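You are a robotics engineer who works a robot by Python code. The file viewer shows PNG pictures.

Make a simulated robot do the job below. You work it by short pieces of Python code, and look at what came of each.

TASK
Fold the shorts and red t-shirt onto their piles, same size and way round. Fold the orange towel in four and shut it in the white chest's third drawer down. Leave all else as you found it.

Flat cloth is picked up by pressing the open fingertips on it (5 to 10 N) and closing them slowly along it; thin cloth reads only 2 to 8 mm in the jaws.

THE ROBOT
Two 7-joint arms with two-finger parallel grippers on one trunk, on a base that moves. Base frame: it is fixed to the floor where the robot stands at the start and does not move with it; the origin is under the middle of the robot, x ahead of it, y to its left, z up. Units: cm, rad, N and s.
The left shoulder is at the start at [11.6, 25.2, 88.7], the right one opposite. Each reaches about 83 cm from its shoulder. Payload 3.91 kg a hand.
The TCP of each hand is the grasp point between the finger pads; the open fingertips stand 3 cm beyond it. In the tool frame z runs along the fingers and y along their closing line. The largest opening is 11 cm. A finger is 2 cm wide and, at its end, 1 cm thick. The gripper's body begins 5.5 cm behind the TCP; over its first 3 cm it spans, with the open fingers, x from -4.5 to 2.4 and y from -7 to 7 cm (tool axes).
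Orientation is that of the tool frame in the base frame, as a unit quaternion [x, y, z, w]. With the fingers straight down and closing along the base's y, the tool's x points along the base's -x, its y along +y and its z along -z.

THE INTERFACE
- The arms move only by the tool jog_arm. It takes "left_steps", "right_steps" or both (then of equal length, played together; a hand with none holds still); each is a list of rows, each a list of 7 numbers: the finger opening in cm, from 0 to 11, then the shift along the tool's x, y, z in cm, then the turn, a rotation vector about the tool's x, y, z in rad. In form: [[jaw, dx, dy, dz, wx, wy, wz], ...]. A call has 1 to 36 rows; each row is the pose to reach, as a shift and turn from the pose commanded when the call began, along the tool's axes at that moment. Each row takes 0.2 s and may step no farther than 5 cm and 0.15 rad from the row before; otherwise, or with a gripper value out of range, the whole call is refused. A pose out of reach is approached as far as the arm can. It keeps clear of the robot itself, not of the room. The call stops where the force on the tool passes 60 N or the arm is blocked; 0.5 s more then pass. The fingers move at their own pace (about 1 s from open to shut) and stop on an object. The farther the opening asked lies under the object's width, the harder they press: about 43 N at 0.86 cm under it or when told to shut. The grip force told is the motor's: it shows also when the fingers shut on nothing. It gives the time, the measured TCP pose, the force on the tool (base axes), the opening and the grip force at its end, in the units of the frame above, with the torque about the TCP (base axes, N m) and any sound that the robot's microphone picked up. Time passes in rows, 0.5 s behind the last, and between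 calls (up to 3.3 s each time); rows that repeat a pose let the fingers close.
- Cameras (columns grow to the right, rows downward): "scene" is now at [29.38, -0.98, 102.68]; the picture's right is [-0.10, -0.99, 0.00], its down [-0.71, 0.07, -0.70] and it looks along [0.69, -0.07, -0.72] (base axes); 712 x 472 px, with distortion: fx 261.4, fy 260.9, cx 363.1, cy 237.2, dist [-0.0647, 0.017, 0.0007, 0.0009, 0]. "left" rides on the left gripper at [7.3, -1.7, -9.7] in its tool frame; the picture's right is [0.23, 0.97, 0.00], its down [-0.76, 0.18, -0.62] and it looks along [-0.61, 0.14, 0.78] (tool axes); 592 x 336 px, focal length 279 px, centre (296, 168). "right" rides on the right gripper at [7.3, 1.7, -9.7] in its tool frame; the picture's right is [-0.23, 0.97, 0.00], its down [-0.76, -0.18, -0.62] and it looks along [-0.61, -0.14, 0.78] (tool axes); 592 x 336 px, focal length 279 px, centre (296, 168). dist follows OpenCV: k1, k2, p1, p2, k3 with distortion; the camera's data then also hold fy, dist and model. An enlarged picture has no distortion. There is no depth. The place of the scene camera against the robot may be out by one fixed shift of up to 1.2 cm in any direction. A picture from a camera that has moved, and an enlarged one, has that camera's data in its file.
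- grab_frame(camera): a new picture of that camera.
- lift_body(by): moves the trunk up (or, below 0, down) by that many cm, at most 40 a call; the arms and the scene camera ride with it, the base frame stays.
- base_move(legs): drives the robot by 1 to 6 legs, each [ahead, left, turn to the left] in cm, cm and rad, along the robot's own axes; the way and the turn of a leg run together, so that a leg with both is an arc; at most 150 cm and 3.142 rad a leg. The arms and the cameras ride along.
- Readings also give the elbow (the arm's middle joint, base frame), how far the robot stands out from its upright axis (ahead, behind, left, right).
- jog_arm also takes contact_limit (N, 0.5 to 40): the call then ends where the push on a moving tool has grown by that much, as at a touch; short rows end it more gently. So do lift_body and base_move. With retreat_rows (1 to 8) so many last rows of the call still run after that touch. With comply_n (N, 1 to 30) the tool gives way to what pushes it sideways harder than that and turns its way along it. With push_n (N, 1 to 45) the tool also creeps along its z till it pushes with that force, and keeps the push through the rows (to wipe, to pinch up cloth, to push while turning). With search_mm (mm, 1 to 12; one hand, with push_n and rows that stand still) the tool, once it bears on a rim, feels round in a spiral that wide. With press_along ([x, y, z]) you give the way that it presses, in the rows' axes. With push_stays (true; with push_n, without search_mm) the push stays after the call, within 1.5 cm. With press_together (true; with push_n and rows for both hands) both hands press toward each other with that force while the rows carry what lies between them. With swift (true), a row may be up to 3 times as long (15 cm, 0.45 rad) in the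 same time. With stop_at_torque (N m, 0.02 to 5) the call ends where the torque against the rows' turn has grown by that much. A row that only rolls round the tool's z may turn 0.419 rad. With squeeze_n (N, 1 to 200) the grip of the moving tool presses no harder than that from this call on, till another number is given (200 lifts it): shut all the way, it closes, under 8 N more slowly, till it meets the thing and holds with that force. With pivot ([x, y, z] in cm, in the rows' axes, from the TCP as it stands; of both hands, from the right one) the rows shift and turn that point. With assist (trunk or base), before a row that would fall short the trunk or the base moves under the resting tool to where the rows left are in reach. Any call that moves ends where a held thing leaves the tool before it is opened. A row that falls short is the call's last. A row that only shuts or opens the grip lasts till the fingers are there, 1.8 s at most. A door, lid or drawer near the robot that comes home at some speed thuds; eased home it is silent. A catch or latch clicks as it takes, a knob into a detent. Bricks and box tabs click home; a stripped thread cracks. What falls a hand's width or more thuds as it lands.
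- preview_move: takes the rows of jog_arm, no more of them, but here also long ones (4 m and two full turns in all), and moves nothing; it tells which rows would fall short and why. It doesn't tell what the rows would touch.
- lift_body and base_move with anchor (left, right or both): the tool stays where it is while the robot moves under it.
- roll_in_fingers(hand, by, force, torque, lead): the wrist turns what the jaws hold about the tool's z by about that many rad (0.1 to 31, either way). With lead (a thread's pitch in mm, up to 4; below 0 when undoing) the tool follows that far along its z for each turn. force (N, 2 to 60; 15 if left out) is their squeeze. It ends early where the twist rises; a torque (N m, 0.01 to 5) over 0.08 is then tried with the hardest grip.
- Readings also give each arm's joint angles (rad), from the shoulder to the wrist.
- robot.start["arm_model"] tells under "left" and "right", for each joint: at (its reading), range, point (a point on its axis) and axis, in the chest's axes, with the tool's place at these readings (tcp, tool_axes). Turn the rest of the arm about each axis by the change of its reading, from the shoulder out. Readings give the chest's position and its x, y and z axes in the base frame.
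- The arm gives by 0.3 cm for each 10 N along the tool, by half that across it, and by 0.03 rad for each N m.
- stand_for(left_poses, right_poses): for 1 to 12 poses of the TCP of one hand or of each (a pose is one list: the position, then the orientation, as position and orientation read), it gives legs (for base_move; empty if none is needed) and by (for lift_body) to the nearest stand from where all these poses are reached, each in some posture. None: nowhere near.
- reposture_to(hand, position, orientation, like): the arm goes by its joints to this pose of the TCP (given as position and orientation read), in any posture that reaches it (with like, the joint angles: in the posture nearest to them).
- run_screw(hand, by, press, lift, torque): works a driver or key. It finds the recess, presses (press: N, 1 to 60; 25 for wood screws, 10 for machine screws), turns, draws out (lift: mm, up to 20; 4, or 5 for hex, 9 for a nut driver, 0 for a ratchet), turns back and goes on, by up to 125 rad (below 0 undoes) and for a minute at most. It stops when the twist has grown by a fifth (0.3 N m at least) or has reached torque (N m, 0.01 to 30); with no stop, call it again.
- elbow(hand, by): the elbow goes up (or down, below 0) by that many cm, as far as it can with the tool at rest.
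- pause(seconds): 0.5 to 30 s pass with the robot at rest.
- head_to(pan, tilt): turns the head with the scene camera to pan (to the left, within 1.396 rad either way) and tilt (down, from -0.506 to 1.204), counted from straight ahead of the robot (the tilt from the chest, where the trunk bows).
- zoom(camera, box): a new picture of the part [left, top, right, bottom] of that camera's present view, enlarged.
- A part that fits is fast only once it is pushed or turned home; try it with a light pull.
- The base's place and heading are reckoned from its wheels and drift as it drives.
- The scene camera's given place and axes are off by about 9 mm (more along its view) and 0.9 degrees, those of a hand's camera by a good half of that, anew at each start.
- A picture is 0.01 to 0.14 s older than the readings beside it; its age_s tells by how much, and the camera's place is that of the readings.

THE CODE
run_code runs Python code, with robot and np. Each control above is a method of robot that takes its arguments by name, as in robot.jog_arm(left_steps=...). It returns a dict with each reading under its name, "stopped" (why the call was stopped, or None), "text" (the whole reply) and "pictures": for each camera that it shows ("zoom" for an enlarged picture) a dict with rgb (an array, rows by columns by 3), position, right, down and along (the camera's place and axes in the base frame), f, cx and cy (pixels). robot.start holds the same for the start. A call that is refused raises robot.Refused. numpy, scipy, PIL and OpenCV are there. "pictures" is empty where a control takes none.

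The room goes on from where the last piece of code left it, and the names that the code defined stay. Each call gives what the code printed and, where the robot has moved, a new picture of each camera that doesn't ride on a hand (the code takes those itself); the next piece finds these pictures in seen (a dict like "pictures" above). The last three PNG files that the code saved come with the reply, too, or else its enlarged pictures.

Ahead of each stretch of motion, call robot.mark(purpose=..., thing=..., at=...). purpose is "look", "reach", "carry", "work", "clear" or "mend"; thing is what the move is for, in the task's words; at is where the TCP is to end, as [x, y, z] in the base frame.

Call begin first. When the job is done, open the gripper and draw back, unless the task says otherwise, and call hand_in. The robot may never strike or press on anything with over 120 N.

Request:
begin()

```text
The code runs in /workdir/runs/start0.
time_s: 0.0
left_position: [49.11, 7.33, 100.04]
left_orientation: [0.004, 1.0, -0.002, -0.002]
left_wrist_force: [0.0, 0.0, 0.0]
left_ft_torque: [0.0, 0.0, 0.0]
left_gripper_width: 11.0
left_gripper_force: 0.1
left_joint angles: [2.873, 0.34, -1.412, 1.471, -1.03, 1.937, -1.871]
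left_elbow: [38.59, 33.49, 106.59]
right_position: [30.24, -30.94, 52.19]
right_orientation: [0.0, 1.0, -0.003, -0.003]
right_wrist_force: [0.0, 0.0, 0.0]
right_ft_torque: [0.0, 0.0, 0.0]
right_gripper_width: 11.0
right_gripper_force: 0.0
right_joint angles: [0.374, 0.86, -0.157, 2.491, 0.723, -1.787, 0.747]
right_elbow: [6.59, -50.11, 67.0]
trunk travel left (down, up): [-15.1, 36.3]
robot x, y, heading: [0.03, -0.27, -0.002]
stands out: [54.0, 32.0, 40.0, 58.0]
chest position: [10.08, 0.01, 90.04]
chest axes: [[0.7441, 0.0, -0.668], [0.0, 1.0, 0.0], [0.668, 0.0, 0.7441]]
head pan, tilt: [-0.099, 0.798]
at 0 s; pictures: scene
```

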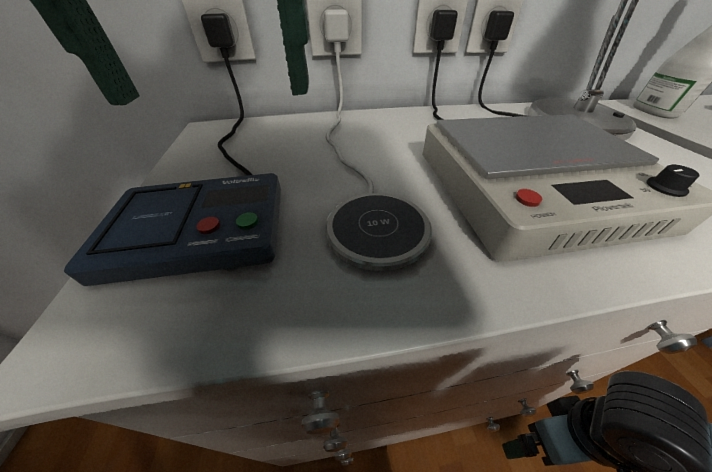

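```python
import json
from PIL import Image
print({k:(v if k not in('pictures','arm_model','text') else '...') for k,v in robot.start.items()})
print(robot.start['arm_model'])
for c in ['left','right']:
    r=robot.grab_frame(camera=c)
    p=r['pictures'][c]
    print({k:v for k,v in p.items() if k!='rgb'})
    Image.fromarray(p['rgb']).save(f'{c}.png')
print({k:v for k,v in robot.start['pictures']['scene'].items() if k!='rgb'})
print([m for m in dir(robot) if not m.startswith('_')])
```

```text
{'stopped': None, 'text': '...', 'time_s': 0.0, 'left_position': [49.11, 7.33, 100.04], 'left_orientation': [0.004, 1.0, -0.002, -0.002], 'left_wrist_force': [0.0, 0.0, 0.0], 'left_ft_torque': [0.0, 0.0, 0.0], 'left_gripper_width': 11.0, 'left_gripper_force': 0.1, 'left_joint angles': [2.873, 0.34, -1.412, 1.471, -1.03, 1.937, -1.871], 'left_elbow': [38.59, 33.49, 106.59], 'right_position': [30.24, -30.94, 52.19], 'right_orientation': [0.0, 1.0, -0.003, -0.003], 'right_wrist_force': [0.0, 0.0, 0.0], 'right_ft_torque': [0.0, 0.0, 0.0], 'right_gripper_width': 11.0, 'right_gripper_force': 0.0, 'right_joint angles': [0.374, 0.86, -0.157, 2.491, 0.723, -1.787, 0.747], 'right_elbow': [6.59, -50.11, 67.0], 'trunk travel left (down, up)': [-15.1, 36.3], 'robot x, y, heading': [0.03, -0.27, -0.002], 'stands out': [54.0, 32.0, 40.0, 58.0], 'chest position': [10.08, 0.01, 90.04], 'chest axes': [[0.7441, 0.0, -0.668], [0.0, 1.0, 0.0], [0.668, 0.0, 0.7441]], 'head pan, tilt': [-0.099, 0.798], 'pictures': '...', 'arm_model': '...'}
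{'left': {'at': [2.87316, 0.34121, -1.41284, 1.47114, -1.03027, 1.93697, -1.87082], 'range': [[-1.15192, 2.96706], [-0.40143, 2.56563], [-2.56563, 2.56563], [0.03491, 2.51327], [-2.86234, 2.86234], [-2.00713, 2.00713], [-3.00197, 3.00197]], 'point': [[2.0, 18.2, 0.0], [2.0, 25.2, 0.0], [4.5, 28.54, 9.07], [10.13, 33.54, 31.32], [10.51, 26.04, 38.34], [9.7, 7.39, 47.72], [13.36, 7.38, 43.61]], 'axis': [[0.0, -1.0, 0.0], [-0.9642, 0.0, 0.2653], [-0.25, -0.3346, -0.9086], [0.9661, -0.1483, -0.2112], [0.0388, 0.8927, -0.4489], [0.7158, 0.2886, 0.6358], [-0.6649, 0.0035, 0.747]], 'slides': [False, False, False, False, False, False, False], 'tcp': [22.33, 7.33, 33.52], 'tool_axes': [[-0.7469, 0.0072, -0.6649], [0.0077, 1.0, 0.0022], [0.6649, -0.0035, -0.747]]}, 'right': {'at': [0.37315, 0.86132, -0.15743, 2.49024, 0.72204, -1.78757, 0.74735], 'range': [[-1.15192, 2.96706], [-0.40143, 2.56563], [-2.56563, 2.56563], [0.03491, 2.51327], [-2.86234, 2.86234], [-2.00713, 2.00713], [-3.00197, 3.00197]], 'point': [[2.0, -18.2, 0.0], [2.0, -25.2, 0.0], [4.37, -32.77, -6.06], [12.79, -50.14, -19.44], [19.41, -44.74, -13.72], [27.66, -30.84, -0.49], [31.31, -30.87, -4.6]], 'axis': [[0.0, -1.0, 0.0], [-0.9312, 0.0, -0.3646], [0.2375, -0.7587, -0.6066], [-0.1272, -0.6434, 0.7549], [0.395, 0.6652, 0.6336], [0.5059, -0.7332, 0.4545], [0.6639, -0.0055, -0.7478]], 'slides': [False, False, False, False, False, False, False], 'tcp': [40.27, -30.95, -14.69], 'tool_axes': [[-0.7478, -0.0005, -0.6639], [0.0033, 1.0, -0.0044], [0.6639, -0.0055, -0.7478]]}}
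{'position': array([ 41.82,   5.68, 109.78]), 'right': array([-0.2195,  0.9756, -0.0011]), 'down': array([0.765 , 0.1728, 0.6204]), 'along': array([ 0.6054,  0.1353, -0.7843]), 'f': 279.3, 'cx': 296.0, 'cy': 168.0, 'age_s': 0.039}
{'position': array([ 23.02, -29.08,  62.08]), 'right': array([ 0.2273,  0.9738, -0.0046]), 'down': array([ 0.7644, -0.1755,  0.6203]), 'along': array([ 0.6034, -0.1445, -0.7843]), 'f': 279.3, 'cx': 296.0, 'cy': 168.0, 'age_s': 0.032}
{'position': array([ 29.38,  -0.98, 102.68]), 'right': array([-0.0995, -0.995 ,  0.    ]), 'down': array([-0.7124,  0.0712, -0.6981]), 'along': array([ 0.6946, -0.0695, -0.716 ]), 'f': 261.4, 'cx': 363.1, 'cy': 237.2, 'fy': 260.9, 'dist': array([-0.0647,  0.017 ,  0.0007,  0.0009,  0.    ]), 'model': 'radial', 'age_s': 0.015}
['Refused', 'start']
at 0 s; pictures: left.png, right.png
```

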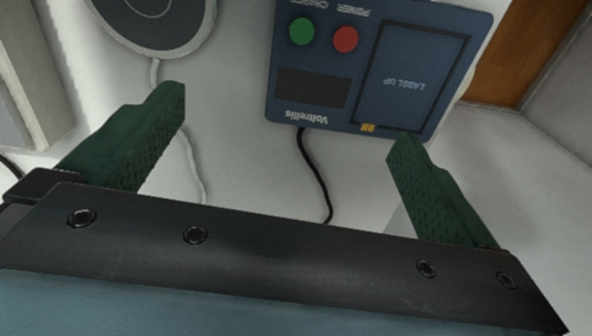

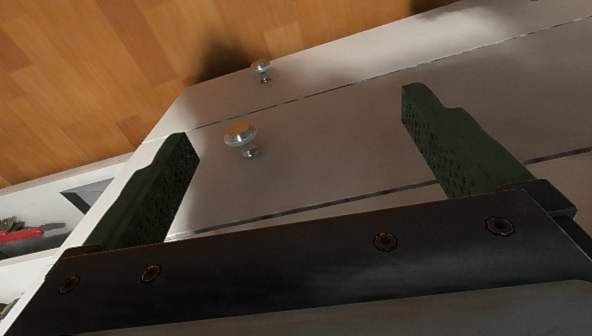

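```python
import pickle, cv2
from scipy.spatial.transform import Rotation as Rot
np.set_printoptions(precision=2, suppress=True, linewidth=150)
P={}
def keep(name,p,save=True):
    P[name]=p
    if save: Image.fromarray(p['rgb']).save(name+'.png')
    return p
keep('s0',robot.start['pictures']['scene'],False)
robot.mark(purpose='look',thing='the room: shorts, t-shirt, towel',at=[30.24,-30.94,52.19])
r=robot.head_to(pan=-1.35,tilt=0.1)
print(r['text'])
print(r['pictures'].keys())
keep('s1',robot.grab_frame(camera='scene')['pictures']['scene'])
r=robot.head_to(pan=1.35,tilt=0.1)
keep('s2',robot.grab_frame(camera='scene')['pictures']['scene'])
for n in ['s1','s2']: print({k:v for k,v in P[n].items() if k!='rgb'})
```

```text
time_s: 1.8
left_position: [49.11, 7.33, 100.04]
left_orientation: [0.004, 1.0, -0.002, -0.002]
left_wrist_force: [0.0, 0.0, -0.1]
left_ft_torque: [0.0, 0.0, 0.0]
left_gripper_width: 11.0
left_gripper_force: 0.1
left_joint angles: [2.873, 0.34, -1.412, 1.471, -1.03, 1.937, -1.871]
left_elbow: [38.59, 33.49, 106.59]
right_position: [30.24, -30.94, 52.19]
right_orientation: [0.0, 1.0, -0.003, -0.003]
right_wrist_force: [-0.1, 0.1, -0.1]
right_ft_torque: [-0.02, -0.02, 0.0]
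right_gripper_width: 11.0
right_gripper_force: 0.0
right_joint angles: [0.374, 0.86, -0.157, 2.491, 0.723, -1.787, 0.747]
right_elbow: [6.59, -50.11, 67.0]
trunk travel left (down, up): [-15.1, 36.3]
robot x, y, heading: [0.03, -0.27, -0.002]
stands out: [54.0, 32.0, 40.0, 58.0]
chest position: [10.08, 0.01, 90.04]
chest axes: [[0.7441, 0.0, -0.668], [0.0, 1.0, 0.0], [0.668, 0.0, 0.7441]]
head pan, tilt: [-1.347, 0.099]
dict_keys([])
{'position': array([ 22.21, -11.38, 110.5 ]), 'right': array([-0.98, -0.22,  0.  ]), 'down': array([-0.02,  0.1 , -1.  ]), 'along': array([ 0.22, -0.97, -0.1 ]), 'f': 261.4, 'cx': 363.1, 'cy': 237.2, 'fy': 260.9, 'dist': array([-0.06,  0.02,  0.  ,  0.  ,  0.  ]), 'model': 'radial', 'age_s': 0.037}
{'position': array([ 22.19,  11.39, 110.5 ]), 'right': array([ 0.98, -0.22,  0.  ]), 'down': array([-0.02, -0.1 , -0.99]), 'along': array([ 0.22,  0.97, -0.1 ]), 'f': 261.4, 'cx': 363.1, 'cy': 237.2, 'fy': 260.9, 'dist': array([-0.06,  0.02,  0.  ,  0.  ,  0.  ]), 'model': 'radial', 'age_s': 0.025}
at 5 s; pictures: scene, s1.png, s2.png
```

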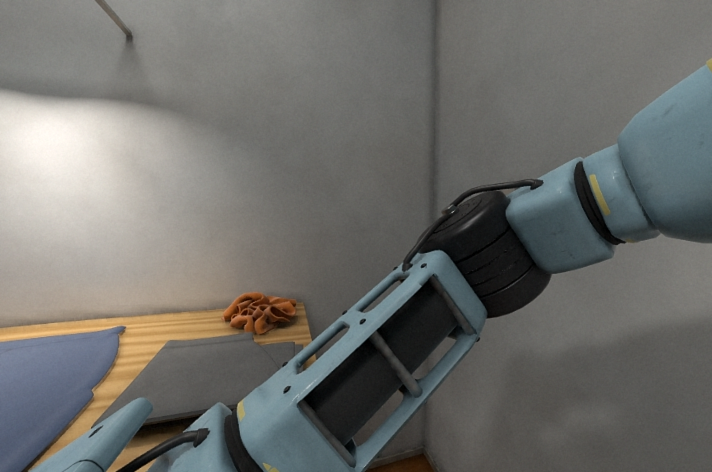

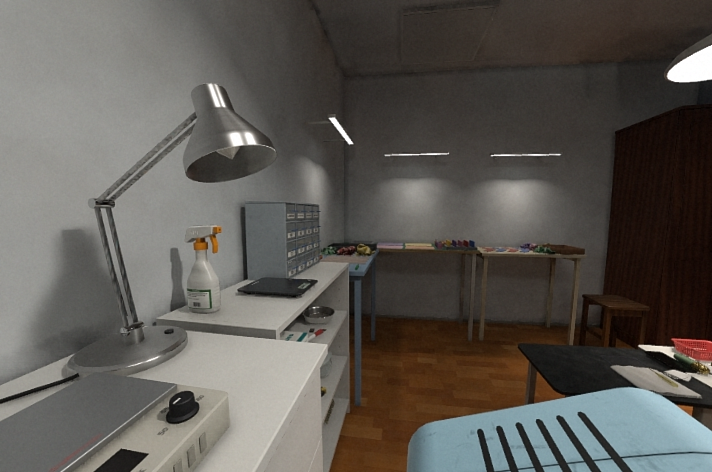

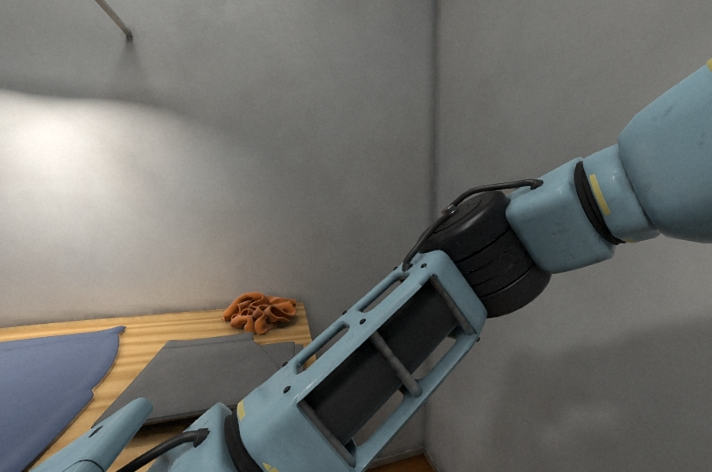

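```python
def ray(p,u,v):
    if 'dist' in p and p.get('dist') is not None and np.any(p['dist']):
        K=np.array([[p['f'],0,p['cx']],[0,p.get('fy',p['f']),p['cy']],[0,0,1.]])
        x,y=cv2.undistortPointsIter(np.array([[[u,v]]],float),K,np.array(p['dist'],float),None,None,(3,100,1e-9))[0,0]
    else:
        x=(u-p['cx'])/p['f']; y=(v-p['cy'])/p.get('fy',p['f'])
    d=np.array(p['along'])+x*np.array(p['right'])+y*np.array(p['down'])
    return np.array(p['position'],float),d/np.linalg.norm(d)
def onz(p,u,v,z):
    o,d=ray(p,u,v); return o+d*(z-o[2])/d[2]
def proj(p,X):
    X=np.atleast_2d(np.array(X,float))-p['position']
    z=X@p['along']; x=X@p['right']/z; y=X@p['down']/z
    if 'dist' in p and p.get('dist') is not None:
        k1,k2,p1,p2,k3=p['dist']; r2=x*x+y*y; f=1+k1*r2+k2*r2*r2+k3*r2**3
        x,y=x*f+2*p1*x*y+p2*(r2+2*x*x), y*f+p1*(r2+2*y*y)+2*p2*x*y
    return np.stack([p['f']*x+p['cx'],p.get('fy',p['f'])*y+p['cy']],-1)
def tri(*obs):
    A=np.zeros((3,3));b=np.zeros(3);L=[]
    for p,u,v in obs:
        o,d=ray(p,u,v);M=np.eye(3)-np.outer(d,d);A+=M;b+=M@o;L.append((o,M))
    X=np.linalg.solve(A,b); return X,[round(float(np.linalg.norm(M@(X-o))),2) for o,M in L]
def snap(name,cam='scene',save=True):
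    return keep(name,robot.grab_frame(camera=cam)['pictures'][cam],save)
def zoom(name,box,cam='scene',save=True):
    return keep(name,robot.zoom(camera=cam,box=list(box))['pictures']['zoom'],save)
r=robot.head_to(pan=1.39,tilt=0.7)
snap('s3')
print(tri((P['s0'],703,297),(P['s1'],327,346)))
```

```text
(array([ 36.77, -39.84,  86.4 ]), [6.99, 6.99])
at 6 s; pictures: scene, s3.png
```

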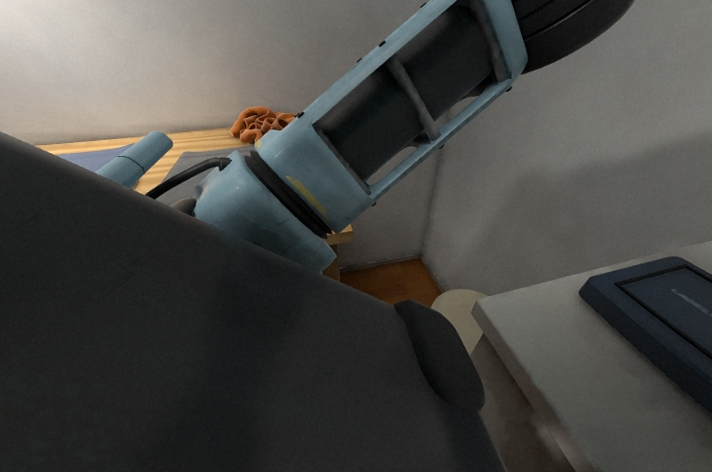

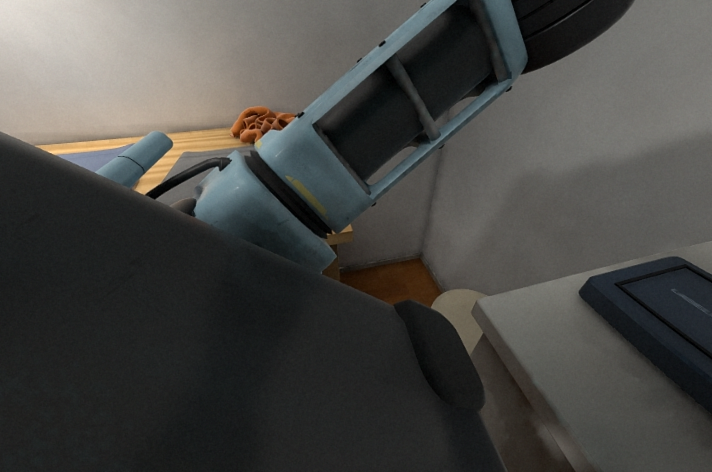

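```python
snap('l0','left',False); snap('r0','right',False)
print('red btn',tri((P['s0'],208,224),(P['l0'],345,39)))
print('green',tri((P['s0'],247,219),(P['l0'],301,31)))
for z in [78,80,82]:
    print(z,'front edge',onz(P['s0'],0,425,z),onz(P['s0'],363,365,z),onz(P['s0'],703,297,z),'corner L',onz(P['s3'],477,301,z),'corner R',onz(P['s1'],327,346,z),'backL',onz(P['s0'],189,123,z))
print('floor corner',onz(P['s3'],421,257,0),onz(P['s3'],342,271,0),onz(P['s2'],425,453,0))
print('floor far',onz(P['s1'],350,313,0),onz(P['s1'],580,325,0))
for z in [70,75,80]:
    print(z,'table corner',onz(P['s3'],353,230,z),onz(P['s2'],303,303,z),onz(P['s2'],0,328,z),onz(P['s2'],260,320,z))
print('black table',onz(P['s1'],518,346,45),onz(P['s1'],518,346,60),onz(P['s1'],518,346,75))
print('knob',tri((P['s0'],527,409),(P['r0'],240,133)),tri((P['s0'],492,426),(P['r0'],260,68)))
```

```text
red btn (array([46.09, 10.22, 88.34]), [0.01, 0.01])
green (array([46.26,  7.01, 88.44]), [0.0, 0.0])
78 front edge [35.36 27.66 78.  ] [37.29 -1.76 78.  ] [ 40.11 -40.72  78.  ] corner L [38.3  26.11 78.  ] corner R [ 43.99 -67.69  78.  ] backL [96.88 35.48 78.  ]
80 front edge [34.87 25.34 80.  ] [36.65 -1.7  80.  ] [ 39.24 -37.5   80.  ] corner L [37.   24.88 80.  ] corner R [ 42.65 -64.23  80.  ] backL [91.41 32.53 80.  ]
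82 front edge [34.39 23.02 82.  ] [36.01 -1.63 82.  ] [ 38.37 -34.28  82.  ] corner L [35.69 23.64 82.  ] corner R [ 41.31 -60.76  82.  ] backL [85.94 29.57 82.  ]
floor corner [ 73.02 108.39   0.  ] [ 27.71 105.9    0.  ] [ 72.95 107.73   0.  ]
floor far [  96.86 -275.55   -0.  ] [-133.49 -289.87    0.  ]
70 table corner [27.16 52.29 70.  ] [ 20.62 125.94  70.  ] [-85.  120.7  70. ] [  4.81 110.34  70.  ]
75 table corner [26.32 46.04 75.  ] [ 20.81 111.8   75.  ] [-71.77 107.21  75.  ] [ 6.96 98.12 75.  ]
80 table corner [25.49 39.8  80.  ] [21.01 97.66 80.  ] [-58.54  93.71  80.  ] [ 9.1  85.91 80.  ]
black table [ -25.59 -143.91   45.  ] [ -14.64 -113.56   60.  ] [ -3.7  -83.21  75.  ]
knob (array([ 37.31, -38.86,  35.36]), [0.08, 0.08]) (array([ 37.21, -38.82,  13.88]), [0.26, 0.26])
at 6 s; pictures: none, as the robot has not moved
```

```python
S={}
def show(r,keys=None):
    S.update({k:v for k,v in r.items() if k not in('pictures','text')})
    out=[]
    for k,v in r.items():
        if k in('pictures','text'): continue
        if keys is None and any(s in k for s in ['joint','axes','elbow','torque']): continue
        if keys is not None and not any(s in k for s in keys): continue
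        out.append(f'{k}={v}')
    print('; '.join(out))
    return r
robot.mark(purpose='reach',thing='the table with the clothes',at=[-8,30,88])
r=show(robot.base_move(legs=[[-38,-12,0]]))
if r['stopped'] is None:
    r=show(robot.lift_body(by=36))
    print(r['text'])
    r=show(robot.head_to(pan=1.39,tilt=0.6),['head'])
    snap('s4',save=False)
```

```text
stopped=None; time_s=8.8; left_position=[10.84, -4.24, 100.06]; left_orientation=[0.003, 1.0, -0.002, -0.002]; left_wrist_force=[0.3, -0.1, -0.1]; left_gripper_width=11.0; left_gripper_force=0.0; right_position=[-7.96, -42.54, 52.2]; right_orientation=[-0.001, 1.0, -0.003, -0.003]; right_wrist_force=[0.0, 0.1, 0.1]; right_gripper_width=11.0; right_gripper_force=0.0; trunk travel left (down, up)=[-15.1, 36.3]; robot x, y, heading=[-38.64, -11.59, 0.001]; stands out=[54.0, 32.0, 40.0, 58.0]; chest position=[-28.16, -11.62, 90.03]; head pan, tilt=[1.388, 0.7]
stopped=None; time_s=13.8; left_position=[10.87, -4.3, 135.82]; left_orientation=[0.003, 1.0, -0.001, -0.002]; left_wrist_force=[0.2, 0.0, 0.1]; left_gripper_width=11.0; left_gripper_force=0.1; right_position=[-8.04, -42.54, 88.03]; right_orientation=[0.0, 1.0, -0.003, -0.005]; right_wrist_force=[-0.1, 0.3, 0.4]; right_gripper_width=11.0; right_gripper_force=0.1; trunk travel left (down, up)=[-51.1, 0.3]; robot x, y, heading=[-38.67, -11.61, 0.001]; stands out=[54.0, 28.0, 35.0, 57.0]; chest position=[-39.74, -11.67, 126.04]; head pan, tilt=[1.388, 0.7]
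time_s: 13.8
left_position: [10.87, -4.3, 135.82]
left_orientation: [0.003, 1.0, -0.001, -0.002]
left_wrist_force: [0.2, 0.0, 0.1]
left_ft_torque: [0.0, 0.05, -0.02]
left_gripper_width: 11.0
left_gripper_force: 0.1
left_joint angles: [2.168, 0.152, -1.408, 0.967, -1.293, 2.009, -2.232]
left_elbow: [-8.22, 15.7, 141.08]
right_position: [-8.04, -42.54, 88.03]
right_orientation: [0.0, 1.0, -0.003, -0.005]
right_wrist_force: [-0.1, 0.3, 0.4]
right_ft_torque: [-0.05, -0.02, 0.0]
right_gripper_width: 11.0
right_gripper_force: 0.1
right_joint angles: [0.244, 0.838, -0.426, 2.154, 0.824, -1.78, 0.714]
right_elbow: [-32.4, -60.69, 102.99]
trunk travel left (down, up): [-51.1, 0.3]
robot x, y, heading: [-38.67, -11.61, 0.001]
stands out: [54.0, 28.0, 35.0, 57.0]
chest position: [-39.74, -11.67, 126.04]
chest axes: [[0.991, 0.0015, -0.1337], [-0.0015, 1.0, 0.0], [0.1337, 0.0002, 0.991]]
head pan, tilt: [1.388, 0.7]
robot x, y, heading=[-38.67, -11.61, 0.001]; head pan, tilt=[1.388, 0.602]
at 15 s; pictures: scene
```

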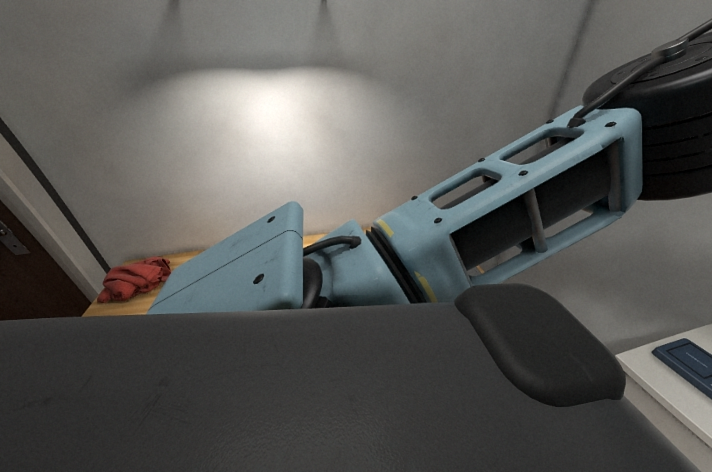

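```python
r=show(robot.base_move(legs=[[0,0,1.63]]))
r=show(robot.head_to(pan=0,tilt=0.6),['head'])
snap('s5',save=False)
print({k:v for k,v in P['s5'].items() if k!='rgb'})
```

```text
stopped=None; time_s=19.1; left_position=[-48.22, 37.01, 136.04]; left_orientation=[0.724, -0.69, 0.003, 0.001]; left_wrist_force=[0.1, 0.2, -0.1]; left_gripper_width=11.0; left_gripper_force=0.1; right_position=[-9.0, 20.21, 88.2]; right_orientation=[0.725, -0.688, 0.005, 0.0]; right_wrist_force=[-0.4, -0.2, 0.0]; right_gripper_width=11.0; right_gripper_force=0.1; trunk travel left (down, up)=[-51.1, 0.3]; robot x, y, heading=[-38.27, -11.7, 1.624]; stands out=[54.0, 28.0, 35.0, 57.0]; chest position=[-38.21, -13.12, 126.04]; head pan, tilt=[1.388, 0.602]
robot x, y, heading=[-38.28, -11.7, 1.622]; head pan, tilt=[0.0, 0.602]
{'position': array([-38.91,   0.48, 144.52]), 'right': array([1.  , 0.05, 0.  ]), 'down': array([ 0.03, -0.57, -0.82]), 'along': array([-0.04,  0.82, -0.57]), 'f': 261.4, 'cx': 363.1, 'cy': 237.2, 'fy': 260.9, 'dist': array([-0.06,  0.02,  0.  ,  0.  ,  0.  ]), 'model': 'radial', 'age_s': 0.031}
at 21 s; pictures: scene
```

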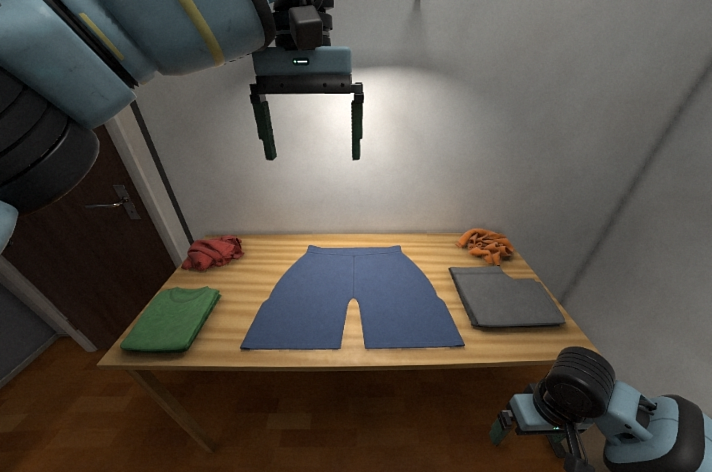

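```python
zoom('z_green',(105,265,245,365)); zoom('z_grey',(435,250,575,345)); zoom('z_shorts',(230,225,480,375))
print({k:(v if k!='rgb' else v.shape) for k,v in P['z_green'].items()})
```

```text
{'position': array([-38.91,   0.48, 144.52]), 'right': array([1.  , 0.05, 0.  ]), 'down': array([ 0.03, -0.57, -0.82]), 'along': array([-0.04,  0.82, -0.57]), 'f': 1155.0, 'cx': 1226.8, 'cy': -124.7, 'age_s': 0.031, 'rgb': (475, 712, 3)}
at 21 s; pictures: z_green.png, z_grey.png, z_shorts.png
```

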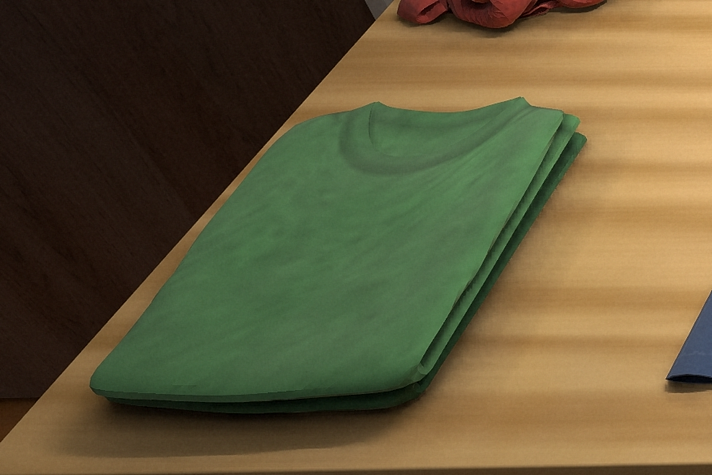

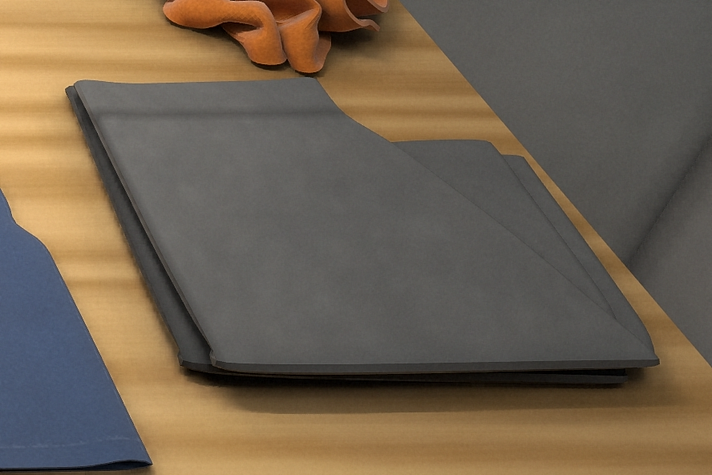

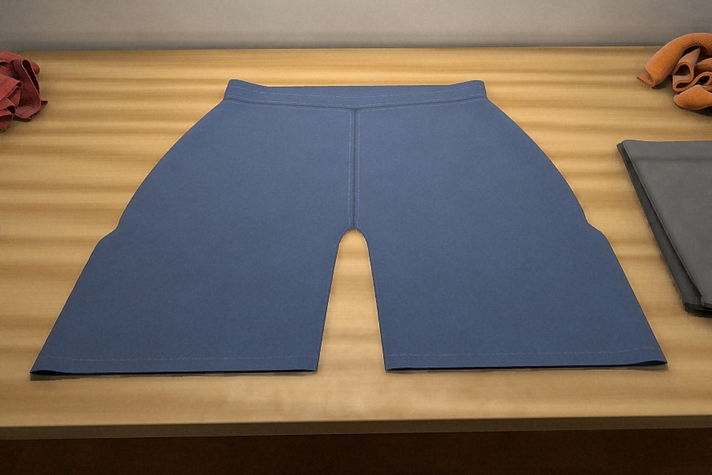

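```python
zoom('z_red',(165,220,265,285)); zoom('z_orange',(440,215,535,278))
snap('l1','left')
```

```text
at 21 s; pictures: z_red.png, z_orange.png, l1.png
```

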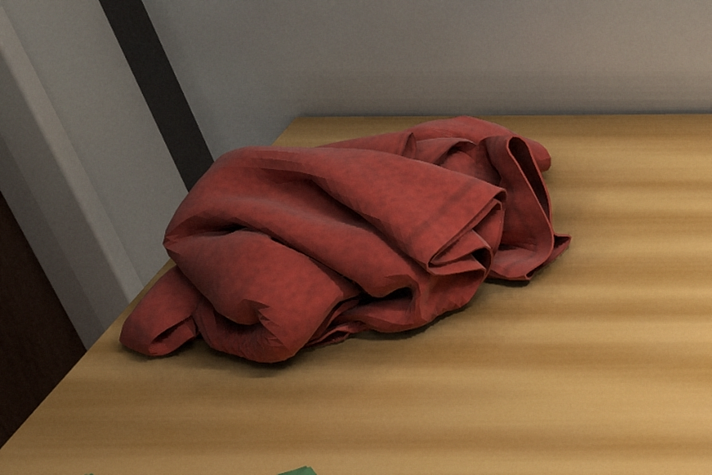

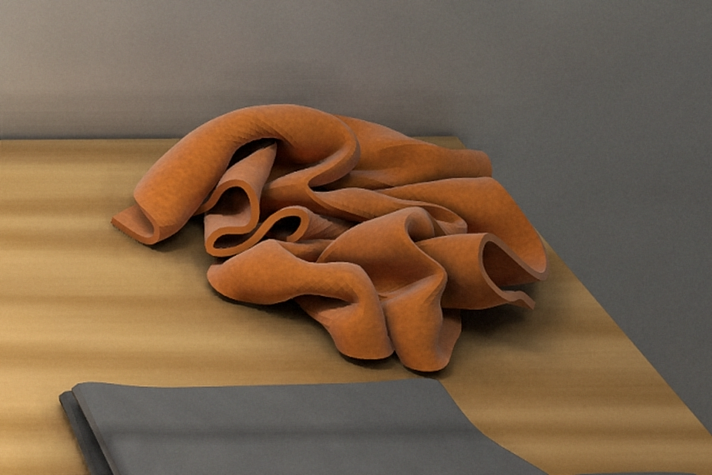

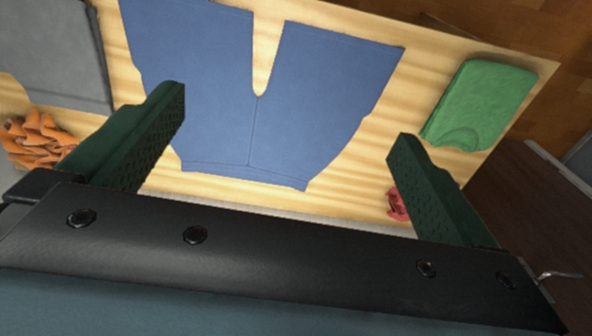

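```python
zs=P['z_shorts']; l1=P['l1']; s5=P['s5']
for a,b in [((29,374),(404,47)),((317,371),(286,20)),((386,371),(253,11)),((354,228),(259,96)),((231,80),(305,191)),((483,81),(182,171))]:
    print(tri((zs,*a),(l1,*b)))
print('table FL',tri((s5,97,364),(l1,560,62)))
print('table FR',tri((s5,601,358),(P['s3'],353,228)))
print('table BR',tri((P['z_orange'],457,136),(P['s2'],303,303)))
```

```text
(array([-75.82,  40.51,  77.08]), [0.56, 0.56])
(array([-47.46,  42.67,  76.57]), [0.14, 0.14])
(array([-40.27,  42.76,  77.12]), [0.3, 0.3])
(array([-45.18,  61.85,  76.73]), [0.22, 0.22])
(array([-66.45,  89.89,  78.  ]), [0.44, 0.44])
(array([-27.26,  91.58,  78.38]), [0.59, 0.59])
table FL (array([-115.45,   33.51,   75.42]), [0.58, 0.58])
table FR (array([25.64, 42.32, 77.76]), [0.54, 0.54])
table BR (array([ 20.95, 104.86,  77.55]), [0.1, 0.1])
at 21 s; pictures: none, as the robot has not moved
```

```python
from PIL import ImageDraw
TZ=76.5
TA=0.062; TO=np.array([-45.0,37.9,0.])
def setT(a,o):
    global TA,TO,TU,TV,TR
    TA=a;TO=np.array(o,float)
    TU=np.array([np.cos(a),np.sin(a),0]);TV=np.array([-np.sin(a),np.cos(a),0]);TR=np.stack([TU,TV,[0,0,1]],1)
setT(TA,TO)
def W(u,v,z): return TO+TR@np.array([u,v,z],float)
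def Tb(X): return (np.array(X,float)-TO)@TR
def ortho(ps,u0,u1,v0,v1,z=None,s=8,name=None,grid=5,gain=1.0,pts=None):
    z=TZ if z is None else z
    if isinstance(ps,dict): ps=[ps]
    us=np.arange(u0,u1,1/s);vs=np.arange(v1,v0,-1/s)
    U,V=np.meshgrid(us,vs)
    X=TO+np.stack([U,V,np.full_like(U,z)],-1).reshape(-1,3)@TR.T
    out=np.zeros(U.shape+(3,),np.uint8)
    for p in ps:
        uv=proj(p,X).reshape(U.shape+(2,)).astype(np.float32)
        zz=((X-p['position'])@p['along']).reshape(U.shape)
        h,w=p['rgb'].shape[:2]
        m=(uv[...,0]>=0)&(uv[...,0]<=w-1)&(uv[...,1]>=0)&(uv[...,1]<=h-1)&(zz>0)
        im=cv2.remap(np.ascontiguousarray(p['rgb']),uv[...,0],uv[...,1],cv2.INTER_CUBIC)
        out[m]=im[m]
    out=np.clip(out*gain,0,255).astype(np.uint8) if gain!=1 else out
    raw=out.copy()
    im=Image.fromarray(out);d=ImageDraw.Draw(im,'RGBA')
    if grid:
        for u in np.arange(np.ceil(u0/grid)*grid,u1,grid):
            x=(u-u0)*s;d.line([(x,0),(x,im.size[1])],fill=(255,255,255,70 if u%10 else 120));
            if u%10==0 or s>=12:d.text((x+2,2),f'{u:.0f}',fill=(255,255,0,255))
        for v in np.arange(np.ceil(v0/grid)*grid,v1,grid):
            y=(v1-v)*s;d.line([(0,y),(im.size[0],y)],fill=(255,255,255,70 if v%10 else 120));
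            if v%10==0 or s>=12:d.text((2,y+2),f'{v:.0f}',fill=(255,255,0,255))
    if pts is not None:
        for q in pts:
            x=(q[0]-u0)*s;y=(v1-q[1])*s;d.ellipse([x-3,y-3,x+3,y+3],outline=(0,255,255,255))
    if name: im.save(name+'.png')
    return raw
ortho([s5,P['z_shorts'],P['z_green'],P['z_grey'],P['z_red'],P['z_orange']],-80,80,-8,72,s=8,name='map')
for n,pts in [('z_shorts',[(29,374),(317,371),(386,371),(668,365),(354,228),(231,80),(483,81),(100,241),(607,236)])]:
    print([Tb(onz(P[n],*q,TZ+0.3))[:2] for q in pts])
```

```text
[array([-31.36,   4.68]), array([-2.27,  4.74]), array([4.73, 4.68]), array([33.57,  5.07]), array([ 1.09, 23.79]), array([-19.03,  54.79]), array([20.85, 54.15]), array([-29.57,  22.01]), array([31.92, 22.22])]
at 21 s; pictures: map.png
```

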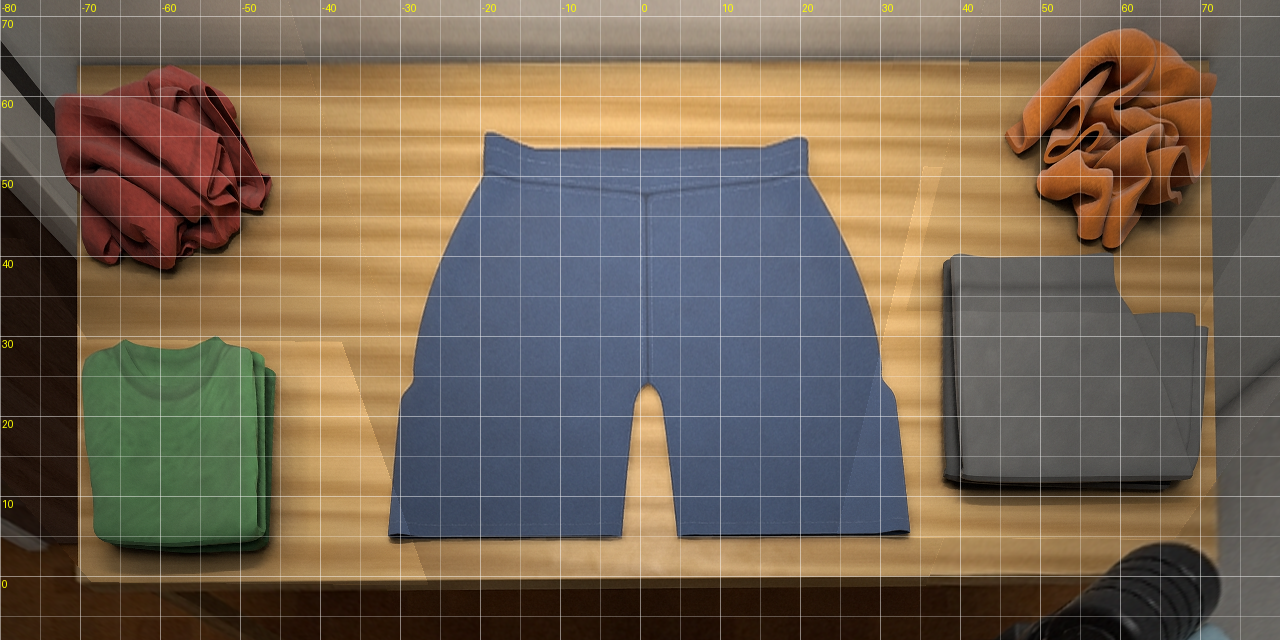

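```python
from scipy.optimize import least_squares
AM=robot.start['arm_model']
def fk(h,q):
    m=AM[h];R=np.eye(3);t=np.zeros(3);pts=[]
    for i in range(7):
        a=np.array(m['axis'][i]);a=a/np.linalg.norm(a);p=np.array(m['point'][i])
        pts.append(R@p+t)
        Ri=Rot.from_rotvec(a*(q[i]-m['at'][i])).as_matrix()
        t=R@(p-Ri@p)+t;R=R@Ri
    return R@np.array(m['tcp'])+t, R@np.array(m['tool_axes']).T, np.array(pts)
def chest():
    return np.array(S['chest position']),np.array(S['chest axes']).T
r=robot.grab_frame(camera='scene'); print(list(r.keys()))
c,Rc=chest()
for h in ['left','right']:
    p,R,pts=fk(h,S[h+'_joint angles']);print(c+Rc@p,S[h+'_position'],c+Rc@pts[3],S[h+'_elbow'])
    p,R,pts=fk(h,np.zeros(7));print(p,R,pts,sep='\n')
q=np.array(S['right_joint angles'])
for sg in [(1,1,1,1,1,1,1),(1,1,-1,1,-1,-1,-1),(1,1,1,1,1,-1,1),(1,1,1,1,-1,-1,-1),(1,1,1,1,1,-1,-1),(1,1,1,1,1,1,-1)]:
    print(sg,fk('left',q*sg)[0],fk('right',q)[0],fk('left',q*sg)[1][:,1],fk('right',q)[1][:,1])
```

```text
['stopped', 'text', 'taken', 'pictures']
[-48.18  36.99 136.08] [-48.18, 36.99, 136.06] [-67.06  16.95 141.2 ] [-67.1, 17.0, 141.19]
[  1.99  25.19 -83.01]
[[-1.  0. -0.]
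 [-0.  1. -0.]
 [ 0. -0. -1.]]
[[  2.    18.2    0.  ]
 [  2.    25.2    0.  ]
 [  2.    25.2   -9.98]
 [  5.    25.2  -33.28]
 [  2.    25.2  -43.11]
 [  1.99  25.2  -64.  ]
 [  2.    25.19 -69.51]]
[-8.94 20.23 88.25] [-8.95, 20.18, 88.21] [ 10.45  -3.2  103.06] [10.5, -3.2, 103.1]
[  1.99 -25.2  -82.99]
[[-1.  0. -0.]
 [-0.  1. -0.]
 [ 0.  0. -1.]]
[[  2.   -18.2    0.  ]
 [  2.   -25.2    0.  ]
 [  2.   -25.19  -9.98]
 [  5.   -25.2  -33.28]
 [  1.99 -25.2  -43.11]
 [  1.99 -25.19 -64.  ]
 [  1.99 -25.19 -69.49]]
(1, 1, 1, 1, 1, 1, 1) [ 36.51  30.96 -33.23] [ 36.52 -30.97 -33.22] [-0.    1.    0.01] [ 0.    1.   -0.01]
(1, 1, -1, 1, -1, -1, -1) [27.56 30.17 -3.99] [ 36.52 -30.97 -33.22] [-0.99  0.13 -0.05] [ 0.    1.   -0.01]
(1, 1, 1, 1, 1, -1, 1) [26.01 35.8   2.09] [ 36.52 -30.97 -33.22] [0.9  0.18 0.39] [ 0.    1.   -0.01]
(1, 1, 1, 1, -1, -1, -1) [ 19.68  19.18 -18.58] [ 36.52 -30.97 -33.22] [-0.62  0.57  0.54] [ 0.    1.   -0.01]
(1, 1, 1, 1, 1, -1, -1) [26.02 35.8   2.09] [ 36.52 -30.97 -33.22] [ 0.07  0.96 -0.25] [ 0.    1.   -0.01]
(1, 1, 1, 1, 1, 1, -1) [ 36.52  30.97 -33.23] [ 36.52 -30.97 -33.22] [0.98 0.14 0.13] [ 0.    1.   -0.01]
at 21 s; pictures: none, as the robot has not moved
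```

```python
from scipy.spatial.transform import Slerp
from scipy.interpolate import PchipInterpolator
R0=np.array([[0,-1,0],[-1,0,0],[0,0,-1.]]).T
def ori(yaw=0,tilt=0,roll=0,pitch=0):
    # table-frame orientation. yaw about up; tilt about closing axis (fingers go away from camera side); roll about table v (+: fingers point to -u); pitch about table u (+: fingers point to +v)
    d=np.radians
    return (Rot.from_rotvec([d(pitch),0,0])*Rot.from_rotvec([0,d(roll),0])*Rot.from_rotvec([0,0,d(yaw)])).as_matrix()@R0@Rot.from_rotvec([0,-d(tilt),0]).as_matrix()
print(ori(tilt=30)[:,2],ori(roll=30)[:,2],ori(pitch=30)[:,2])
def pose(h): return np.array(S[h+'_position'],float),Rot.from_quat(S[h+'_orientation']).as_matrix()
def tpose(h):
    p,R=pose(h);return Tb(p),TR.T@R
def baseT():
    x,y,a=S['robot x, y, heading'];q=Tb([x,y,0]);return np.array([q[0],q[1],a-TA-np.pi/2])
def ik(h,p,R,q0,c=None,Rc=None,w=0.02):
    if c is None:c,Rc=chest()
    pc=Rc.T@(p-c);Rt=Rc.T@R;rg=np.array(AM[h]['range']);lo=rg[:,0]+0.03;hi=rg[:,1]-0.03
    q0=np.clip(np.array(q0,float),lo+1e-3,hi-1e-3)
    def f(q):
        a,b,_=fk(h,q);return np.r_[a-pc,30*Rot.from_matrix(b@Rt.T).as_rotvec(),w*(q-q0)]
    s=least_squares(f,q0,bounds=(lo,hi),max_nfev=80)
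    return s.x,float(np.linalg.norm(s.fun[:6]))
def path(h,wps,n):
    # wps: list of (t in 0..1, pos(table), R(table), jaw); returns n poses
    p0,Rr=tpose(h)
    ts=[0]+[w[0] for w in wps];ps=np.array([p0]+[w[1] for w in wps],float);Rs=Rot.from_matrix([Rr]+[w[2] for w in wps])
    js=[JAW[h]]+[w[3] for w in wps]
    tt=np.arange(1,n+1)/n
    pp=PchipInterpolator(ts,ps)(np.minimum(tt,ts[-1]));rr=Slerp(ts,Rs)(np.minimum(tt,ts[-1])).as_matrix();jj=np.interp(tt,ts,js)
    return list(zip(pp,rr,jj))
JAW={'left':11.,'right':11.}
def rows(h,poses):
    p0,Rr=tpose(h)
    return [[float(np.clip(j,0,11))]+[float(x) for x in Rr.T@(np.array(p)-p0)]+[float(x) for x in Rot.from_matrix(Rr.T@R).as_rotvec()] for p,R,j in poses]
def maxstep(h,poses):
    p0,Rr=tpose(h);a=b=0
    for p,R,j in poses:
        a=max(a,np.linalg.norm(p-p0));b=max(b,Rot.from_matrix(Rr.T@R).magnitude());p0,Rr=p,R
    return a,b
def brief(r):
    S.update({k:v for k,v in r.items() if k not in('pictures','text')})
    for h in['left','right']:
        p,R=tpose(h);print(f"{h}: T{p} z-ax{R[:,2]} y-ax{R[:,1]} F{np.array(S[h+'_wrist_force'])@TR} w={S[h+'_gripper_width']} g={S[h+'_gripper_force']}")
    extra={k:v for k,v in r.items() if not any(s in k for s in['left_','right_','pictures','text','chest','trunk','robot x','stands','head','time_s'])}
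    print('t',S['time_s'],'base',baseT(),extra)
    return r
r=robot.preview_move(right_steps=[[11,0,0,-5,0,0,0]]);print(r['text'])
b=baseT();print(b)
pl=W(b[0]-27,b[1]+34,100);Rl=TR@ori()
q,e=ik('left',pl,Rl,S['right_joint angles']);print(q,e)
robot.mark(purpose='reach',thing='shorts',at=[float(x) for x in pl])
r=robot.reposture_to(hand='left',position=[float(x) for x in pl],orientation=[float(x) for x in Rot.from_matrix(Rl).as_quat()],like=[float(x) for x in q])
brief(r);print(r['text'])
```

```text
[ 0.    0.5  -0.87] [-0.5   0.   -0.87] [ 0.    0.5  -0.87]
every row is in reach
[  3.63 -49.92  -0.01]
[ 0.72  0.86 -0.61  2.22  1.14 -1.98  0.98] 2.897368100764593e-05
left: T[-23.38 -15.89  99.97] z-ax[-0.  0. -1.] y-ax[-1.  0.  0.] F[ 0.42  0.27 -0.1 ] w=11.0 g=0.0
right: T[ 34.87 -19.93  88.23] z-ax[ 0.01 -0.01 -1.  ] y-ax[-1.    0.01 -0.01] F[-0.52 -0.37  0.1 ] w=11.0 g=0.0
t 27.3 base [  3.63 -49.92  -0.01] {'stopped': None}
time_s: 27.3
left_position: [-67.35, 20.59, 99.97]
left_orientation: [0.728, -0.685, -0.001, 0.001]
left_wrist_force: [0.4, 0.3, -0.1]
left_ft_torque: [-0.05, 0.07, -0.01]
left_gripper_width: 11.0
left_gripper_force: 0.0
left_joint angles: [0.824, 0.942, -0.756, 2.218, 1.203, -1.88, 1.021]
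left_elbow: [-90.01, 1.3, 110.8]
right_position: [-8.96, 20.17, 88.23]
right_orientation: [0.725, -0.689, 0.005, 0.0]
right_wrist_force: [-0.5, -0.4, 0.1]
right_ft_torque: [0.05, -0.07, 0.01]
right_gripper_width: 11.0
right_gripper_force: 0.0
right_joint angles: [0.248, 0.838, -0.424, 2.159, 0.826, -1.782, 0.716]
right_elbow: [10.49, -3.2, 103.0]
trunk travel left (down, up): [-51.1, 0.3]
robot x, y, heading: [-38.28, -11.7, 1.622]
stands out: [39.0, 28.0, 59.0, 57.0]
chest position: [-38.2, -13.11, 126.02]
chest axes: [[-0.0521, 0.9895, -0.1346], [-0.9986, -0.0526, 0.0], [-0.0071, 0.1344, 0.9909]]
head pan, tilt: [0.0, 0.602]
at 27 s; pictures: scene
```

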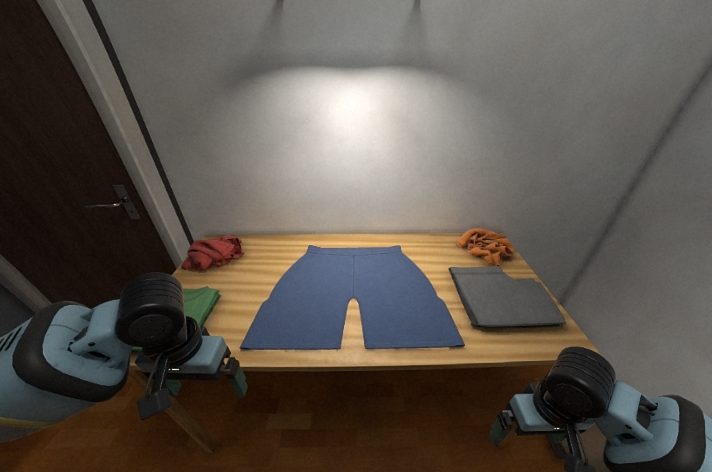

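```python
robot.mark(purpose='look',thing='room between the robot and the table',at=S['left_position'])
r=robot.head_to(pan=0,tilt=1.1);S.update({k:v for k,v in r.items() if k not in('pictures','text')})
snap('s6',save=False)
print(Tb(P['s6']['position']),P['s6']['along']@TR)
snap('l2','left');snap('r2','right')
```

```text
[  3.73 -41.12 139.84] [ 0.    0.45 -0.89]
at 29 s; pictures: scene, l2.png, r2.png
```

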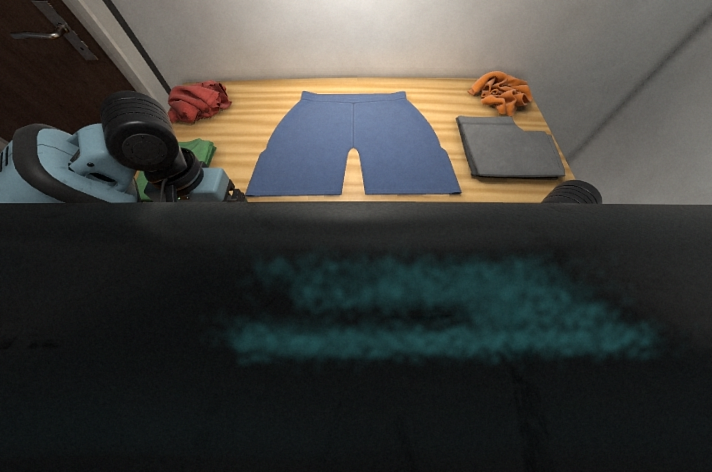

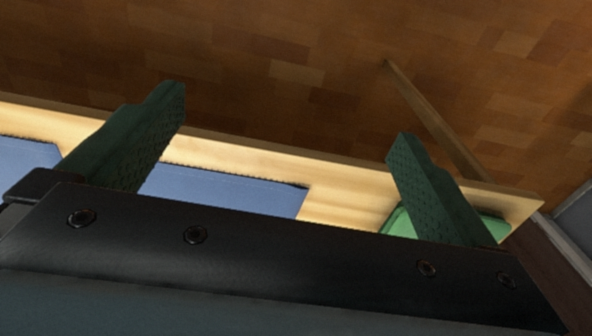

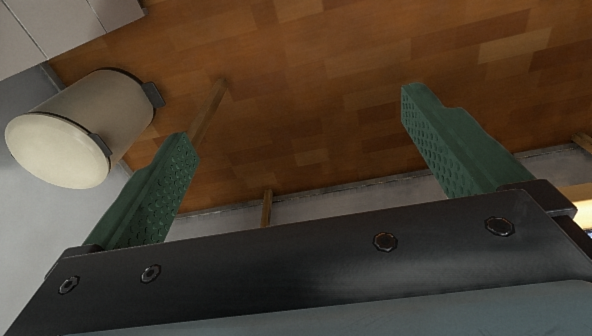

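```python
b=baseT()
def prev(left=None,right=None):
    kw={}
    if left is not None: kw['left_steps']=rows('left',left)
    if right is not None: kw['right_steps']=rows('right',right)
    return robot.preview_move(**kw)
for z in [76,62]:
    ps=[(np.array([b[0]+5,b[1]+x,z]),ori(yaw=0,tilt=-20),0) for x in range(34,-2,-2)]
    r=prev(right=ps);print(z,r['text'],'\n')
print(r.keys())
```

```text
76 right hand would fall short: row 15, 16, 17, 18 (row 15: the arm would meet the robot's body; short by 1.5 cm and 0.0 rad; no clear posture reaches the last pose from here; it does with the base -7.1 cm ahead and 7.1 to the left; with assist the robot looks for a place from which the rows are in reach) 

62 right hand would fall short: row 1, 16, 17, 18 (row 1: the arm would meet the robot's body; short by 0.3 cm and 0.0 rad; no clear posture reaches the last pose from here; it does with the base -7.1 cm ahead and 7.1 to the left; with assist the robot looks for a place from which the rows are in reach) 

dict_keys(['stopped', 'text', 'right hand would fall short', 'pictures'])
at 29 s; pictures: scene
```

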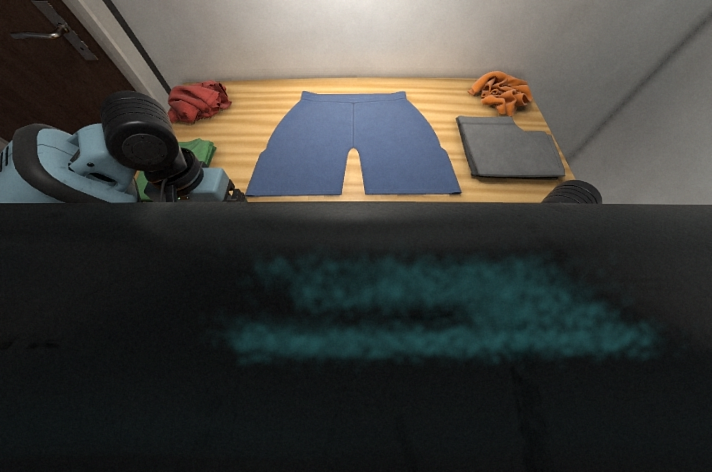

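```python
def remap(st,p,R):
    b=baseT();Rz=Rot.from_rotvec([0,0,b[2]-st[2]]).as_matrix()
    return Rz@(np.array(p,float)-[st[0],st[1],0])+[b[0],b[1],0],Rz@R
def prev_at(st,left=None,right=None):
    f=lambda L:None if L is None else [remap(st,p,R)+(j,) for p,R,j in L]
    return prev(f(left),f(right))['text']
def tip(u,v,z,R,off=3.0): return np.array([u,v,z],float)-off*R[:,2]
def G(u,v,z,R,j): return (tip(u,v,z,R),R,j)
for th,ubs,ube,vb in [(0,-25,5,-18),(20,-15,20,-20),(30,-10,28,-20),(40,-8,34,-20)]:
    Rf=ori(tilt=30);Rn=ori(tilt=0)
    a=np.radians(th)
    print(th,'start',prev_at((ubs,vb,a),[G(-28,7.5,86,Rn,5),G(-28,7.5,TZ,Rn,5)],[G(-17,51.5,86,Rf,5),G(-17,51.5,TZ,Rf,5)]))
    print(th,'end',prev_at((ube,vb,a),[G(10,7.5,95,Rn,0),G(22,7.5,86,Rn,0),G(30,7.5,TZ+1,Rn,0)],[G(8,51.5,90,Rf,0),G(14,51.5,86,Rf,0),G(19,51.5,TZ+1,Rf,0)]))
```

```text
0 start right hand would fall short: row 2 (row 2: the arm is stretched; short by 7.9 cm and 0.0 rad; the last pose is in reach with the trunk moved by -10.0 cm; with assist the robot looks for a place from which the rows are in reach)
0 end left hand would fall short: row 2, 3 (row 2: the arm would meet the other arm; short by 4.5 cm and 0.0 rad; no clear posture reaches the last pose from here; it does with the base 0.0 cm ahead and -10.0 to the left; it does with the tool turned by [0.035, -0.524, 0.0] rad about the base axes; with assist the robot looks for a place from which the rows are in reach)
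right hand would fall short: row 3 (row 3: the arm would meet the other arm; short by 5.9 cm and 0.0 rad; the last pose is in reach with the trunk moved by -10.0 cm; with assist the robot looks for a place from which the rows are in reach)
20 start right hand would fall short: row 2 (row 2: the arm is stretched; short by 0.9 cm and 0.0 rad; the last pose is in reach with the trunk moved by -5.0 cm; with assist the robot looks for a place from which the rows are in reach)
20 end left hand would fall short: row 3 (row 3: the arm would meet the robot's body; short by 3.3 cm and 0.0 rad; no clear posture reaches the last pose from here; it does with the base -7.1 cm ahead and -7.1 to the left; it does with the tool turned by [-0.07, -0.244, 0.0] rad about the base axes; with assist the robot looks for a place from which the rows are in reach)
right hand would fall short: row 1 (row 1: the arm is stretched; short by 0.4 cm and 0.0 rad; another posture of the arm reaches the last pose; with assist the robot looks for a place from which the rows are in reach)
30 start every row is in reach
30 end right hand would fall short: row 1 (row 1: the arm is stretched; short by 1.1 cm and 0.017 rad; another posture of the arm reaches the last pose; with assist the robot looks for a place from which the rows are in reach)
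40 start every row is in reach
40 end right hand would fall short: row 1 (row 1: the arm is stretched; short by 0.8 cm and 0.017 rad; another posture of the arm reaches the last pose; with assist the robot looks for a place from which the rows are in reach)
at 29 s; pictures: scene
```

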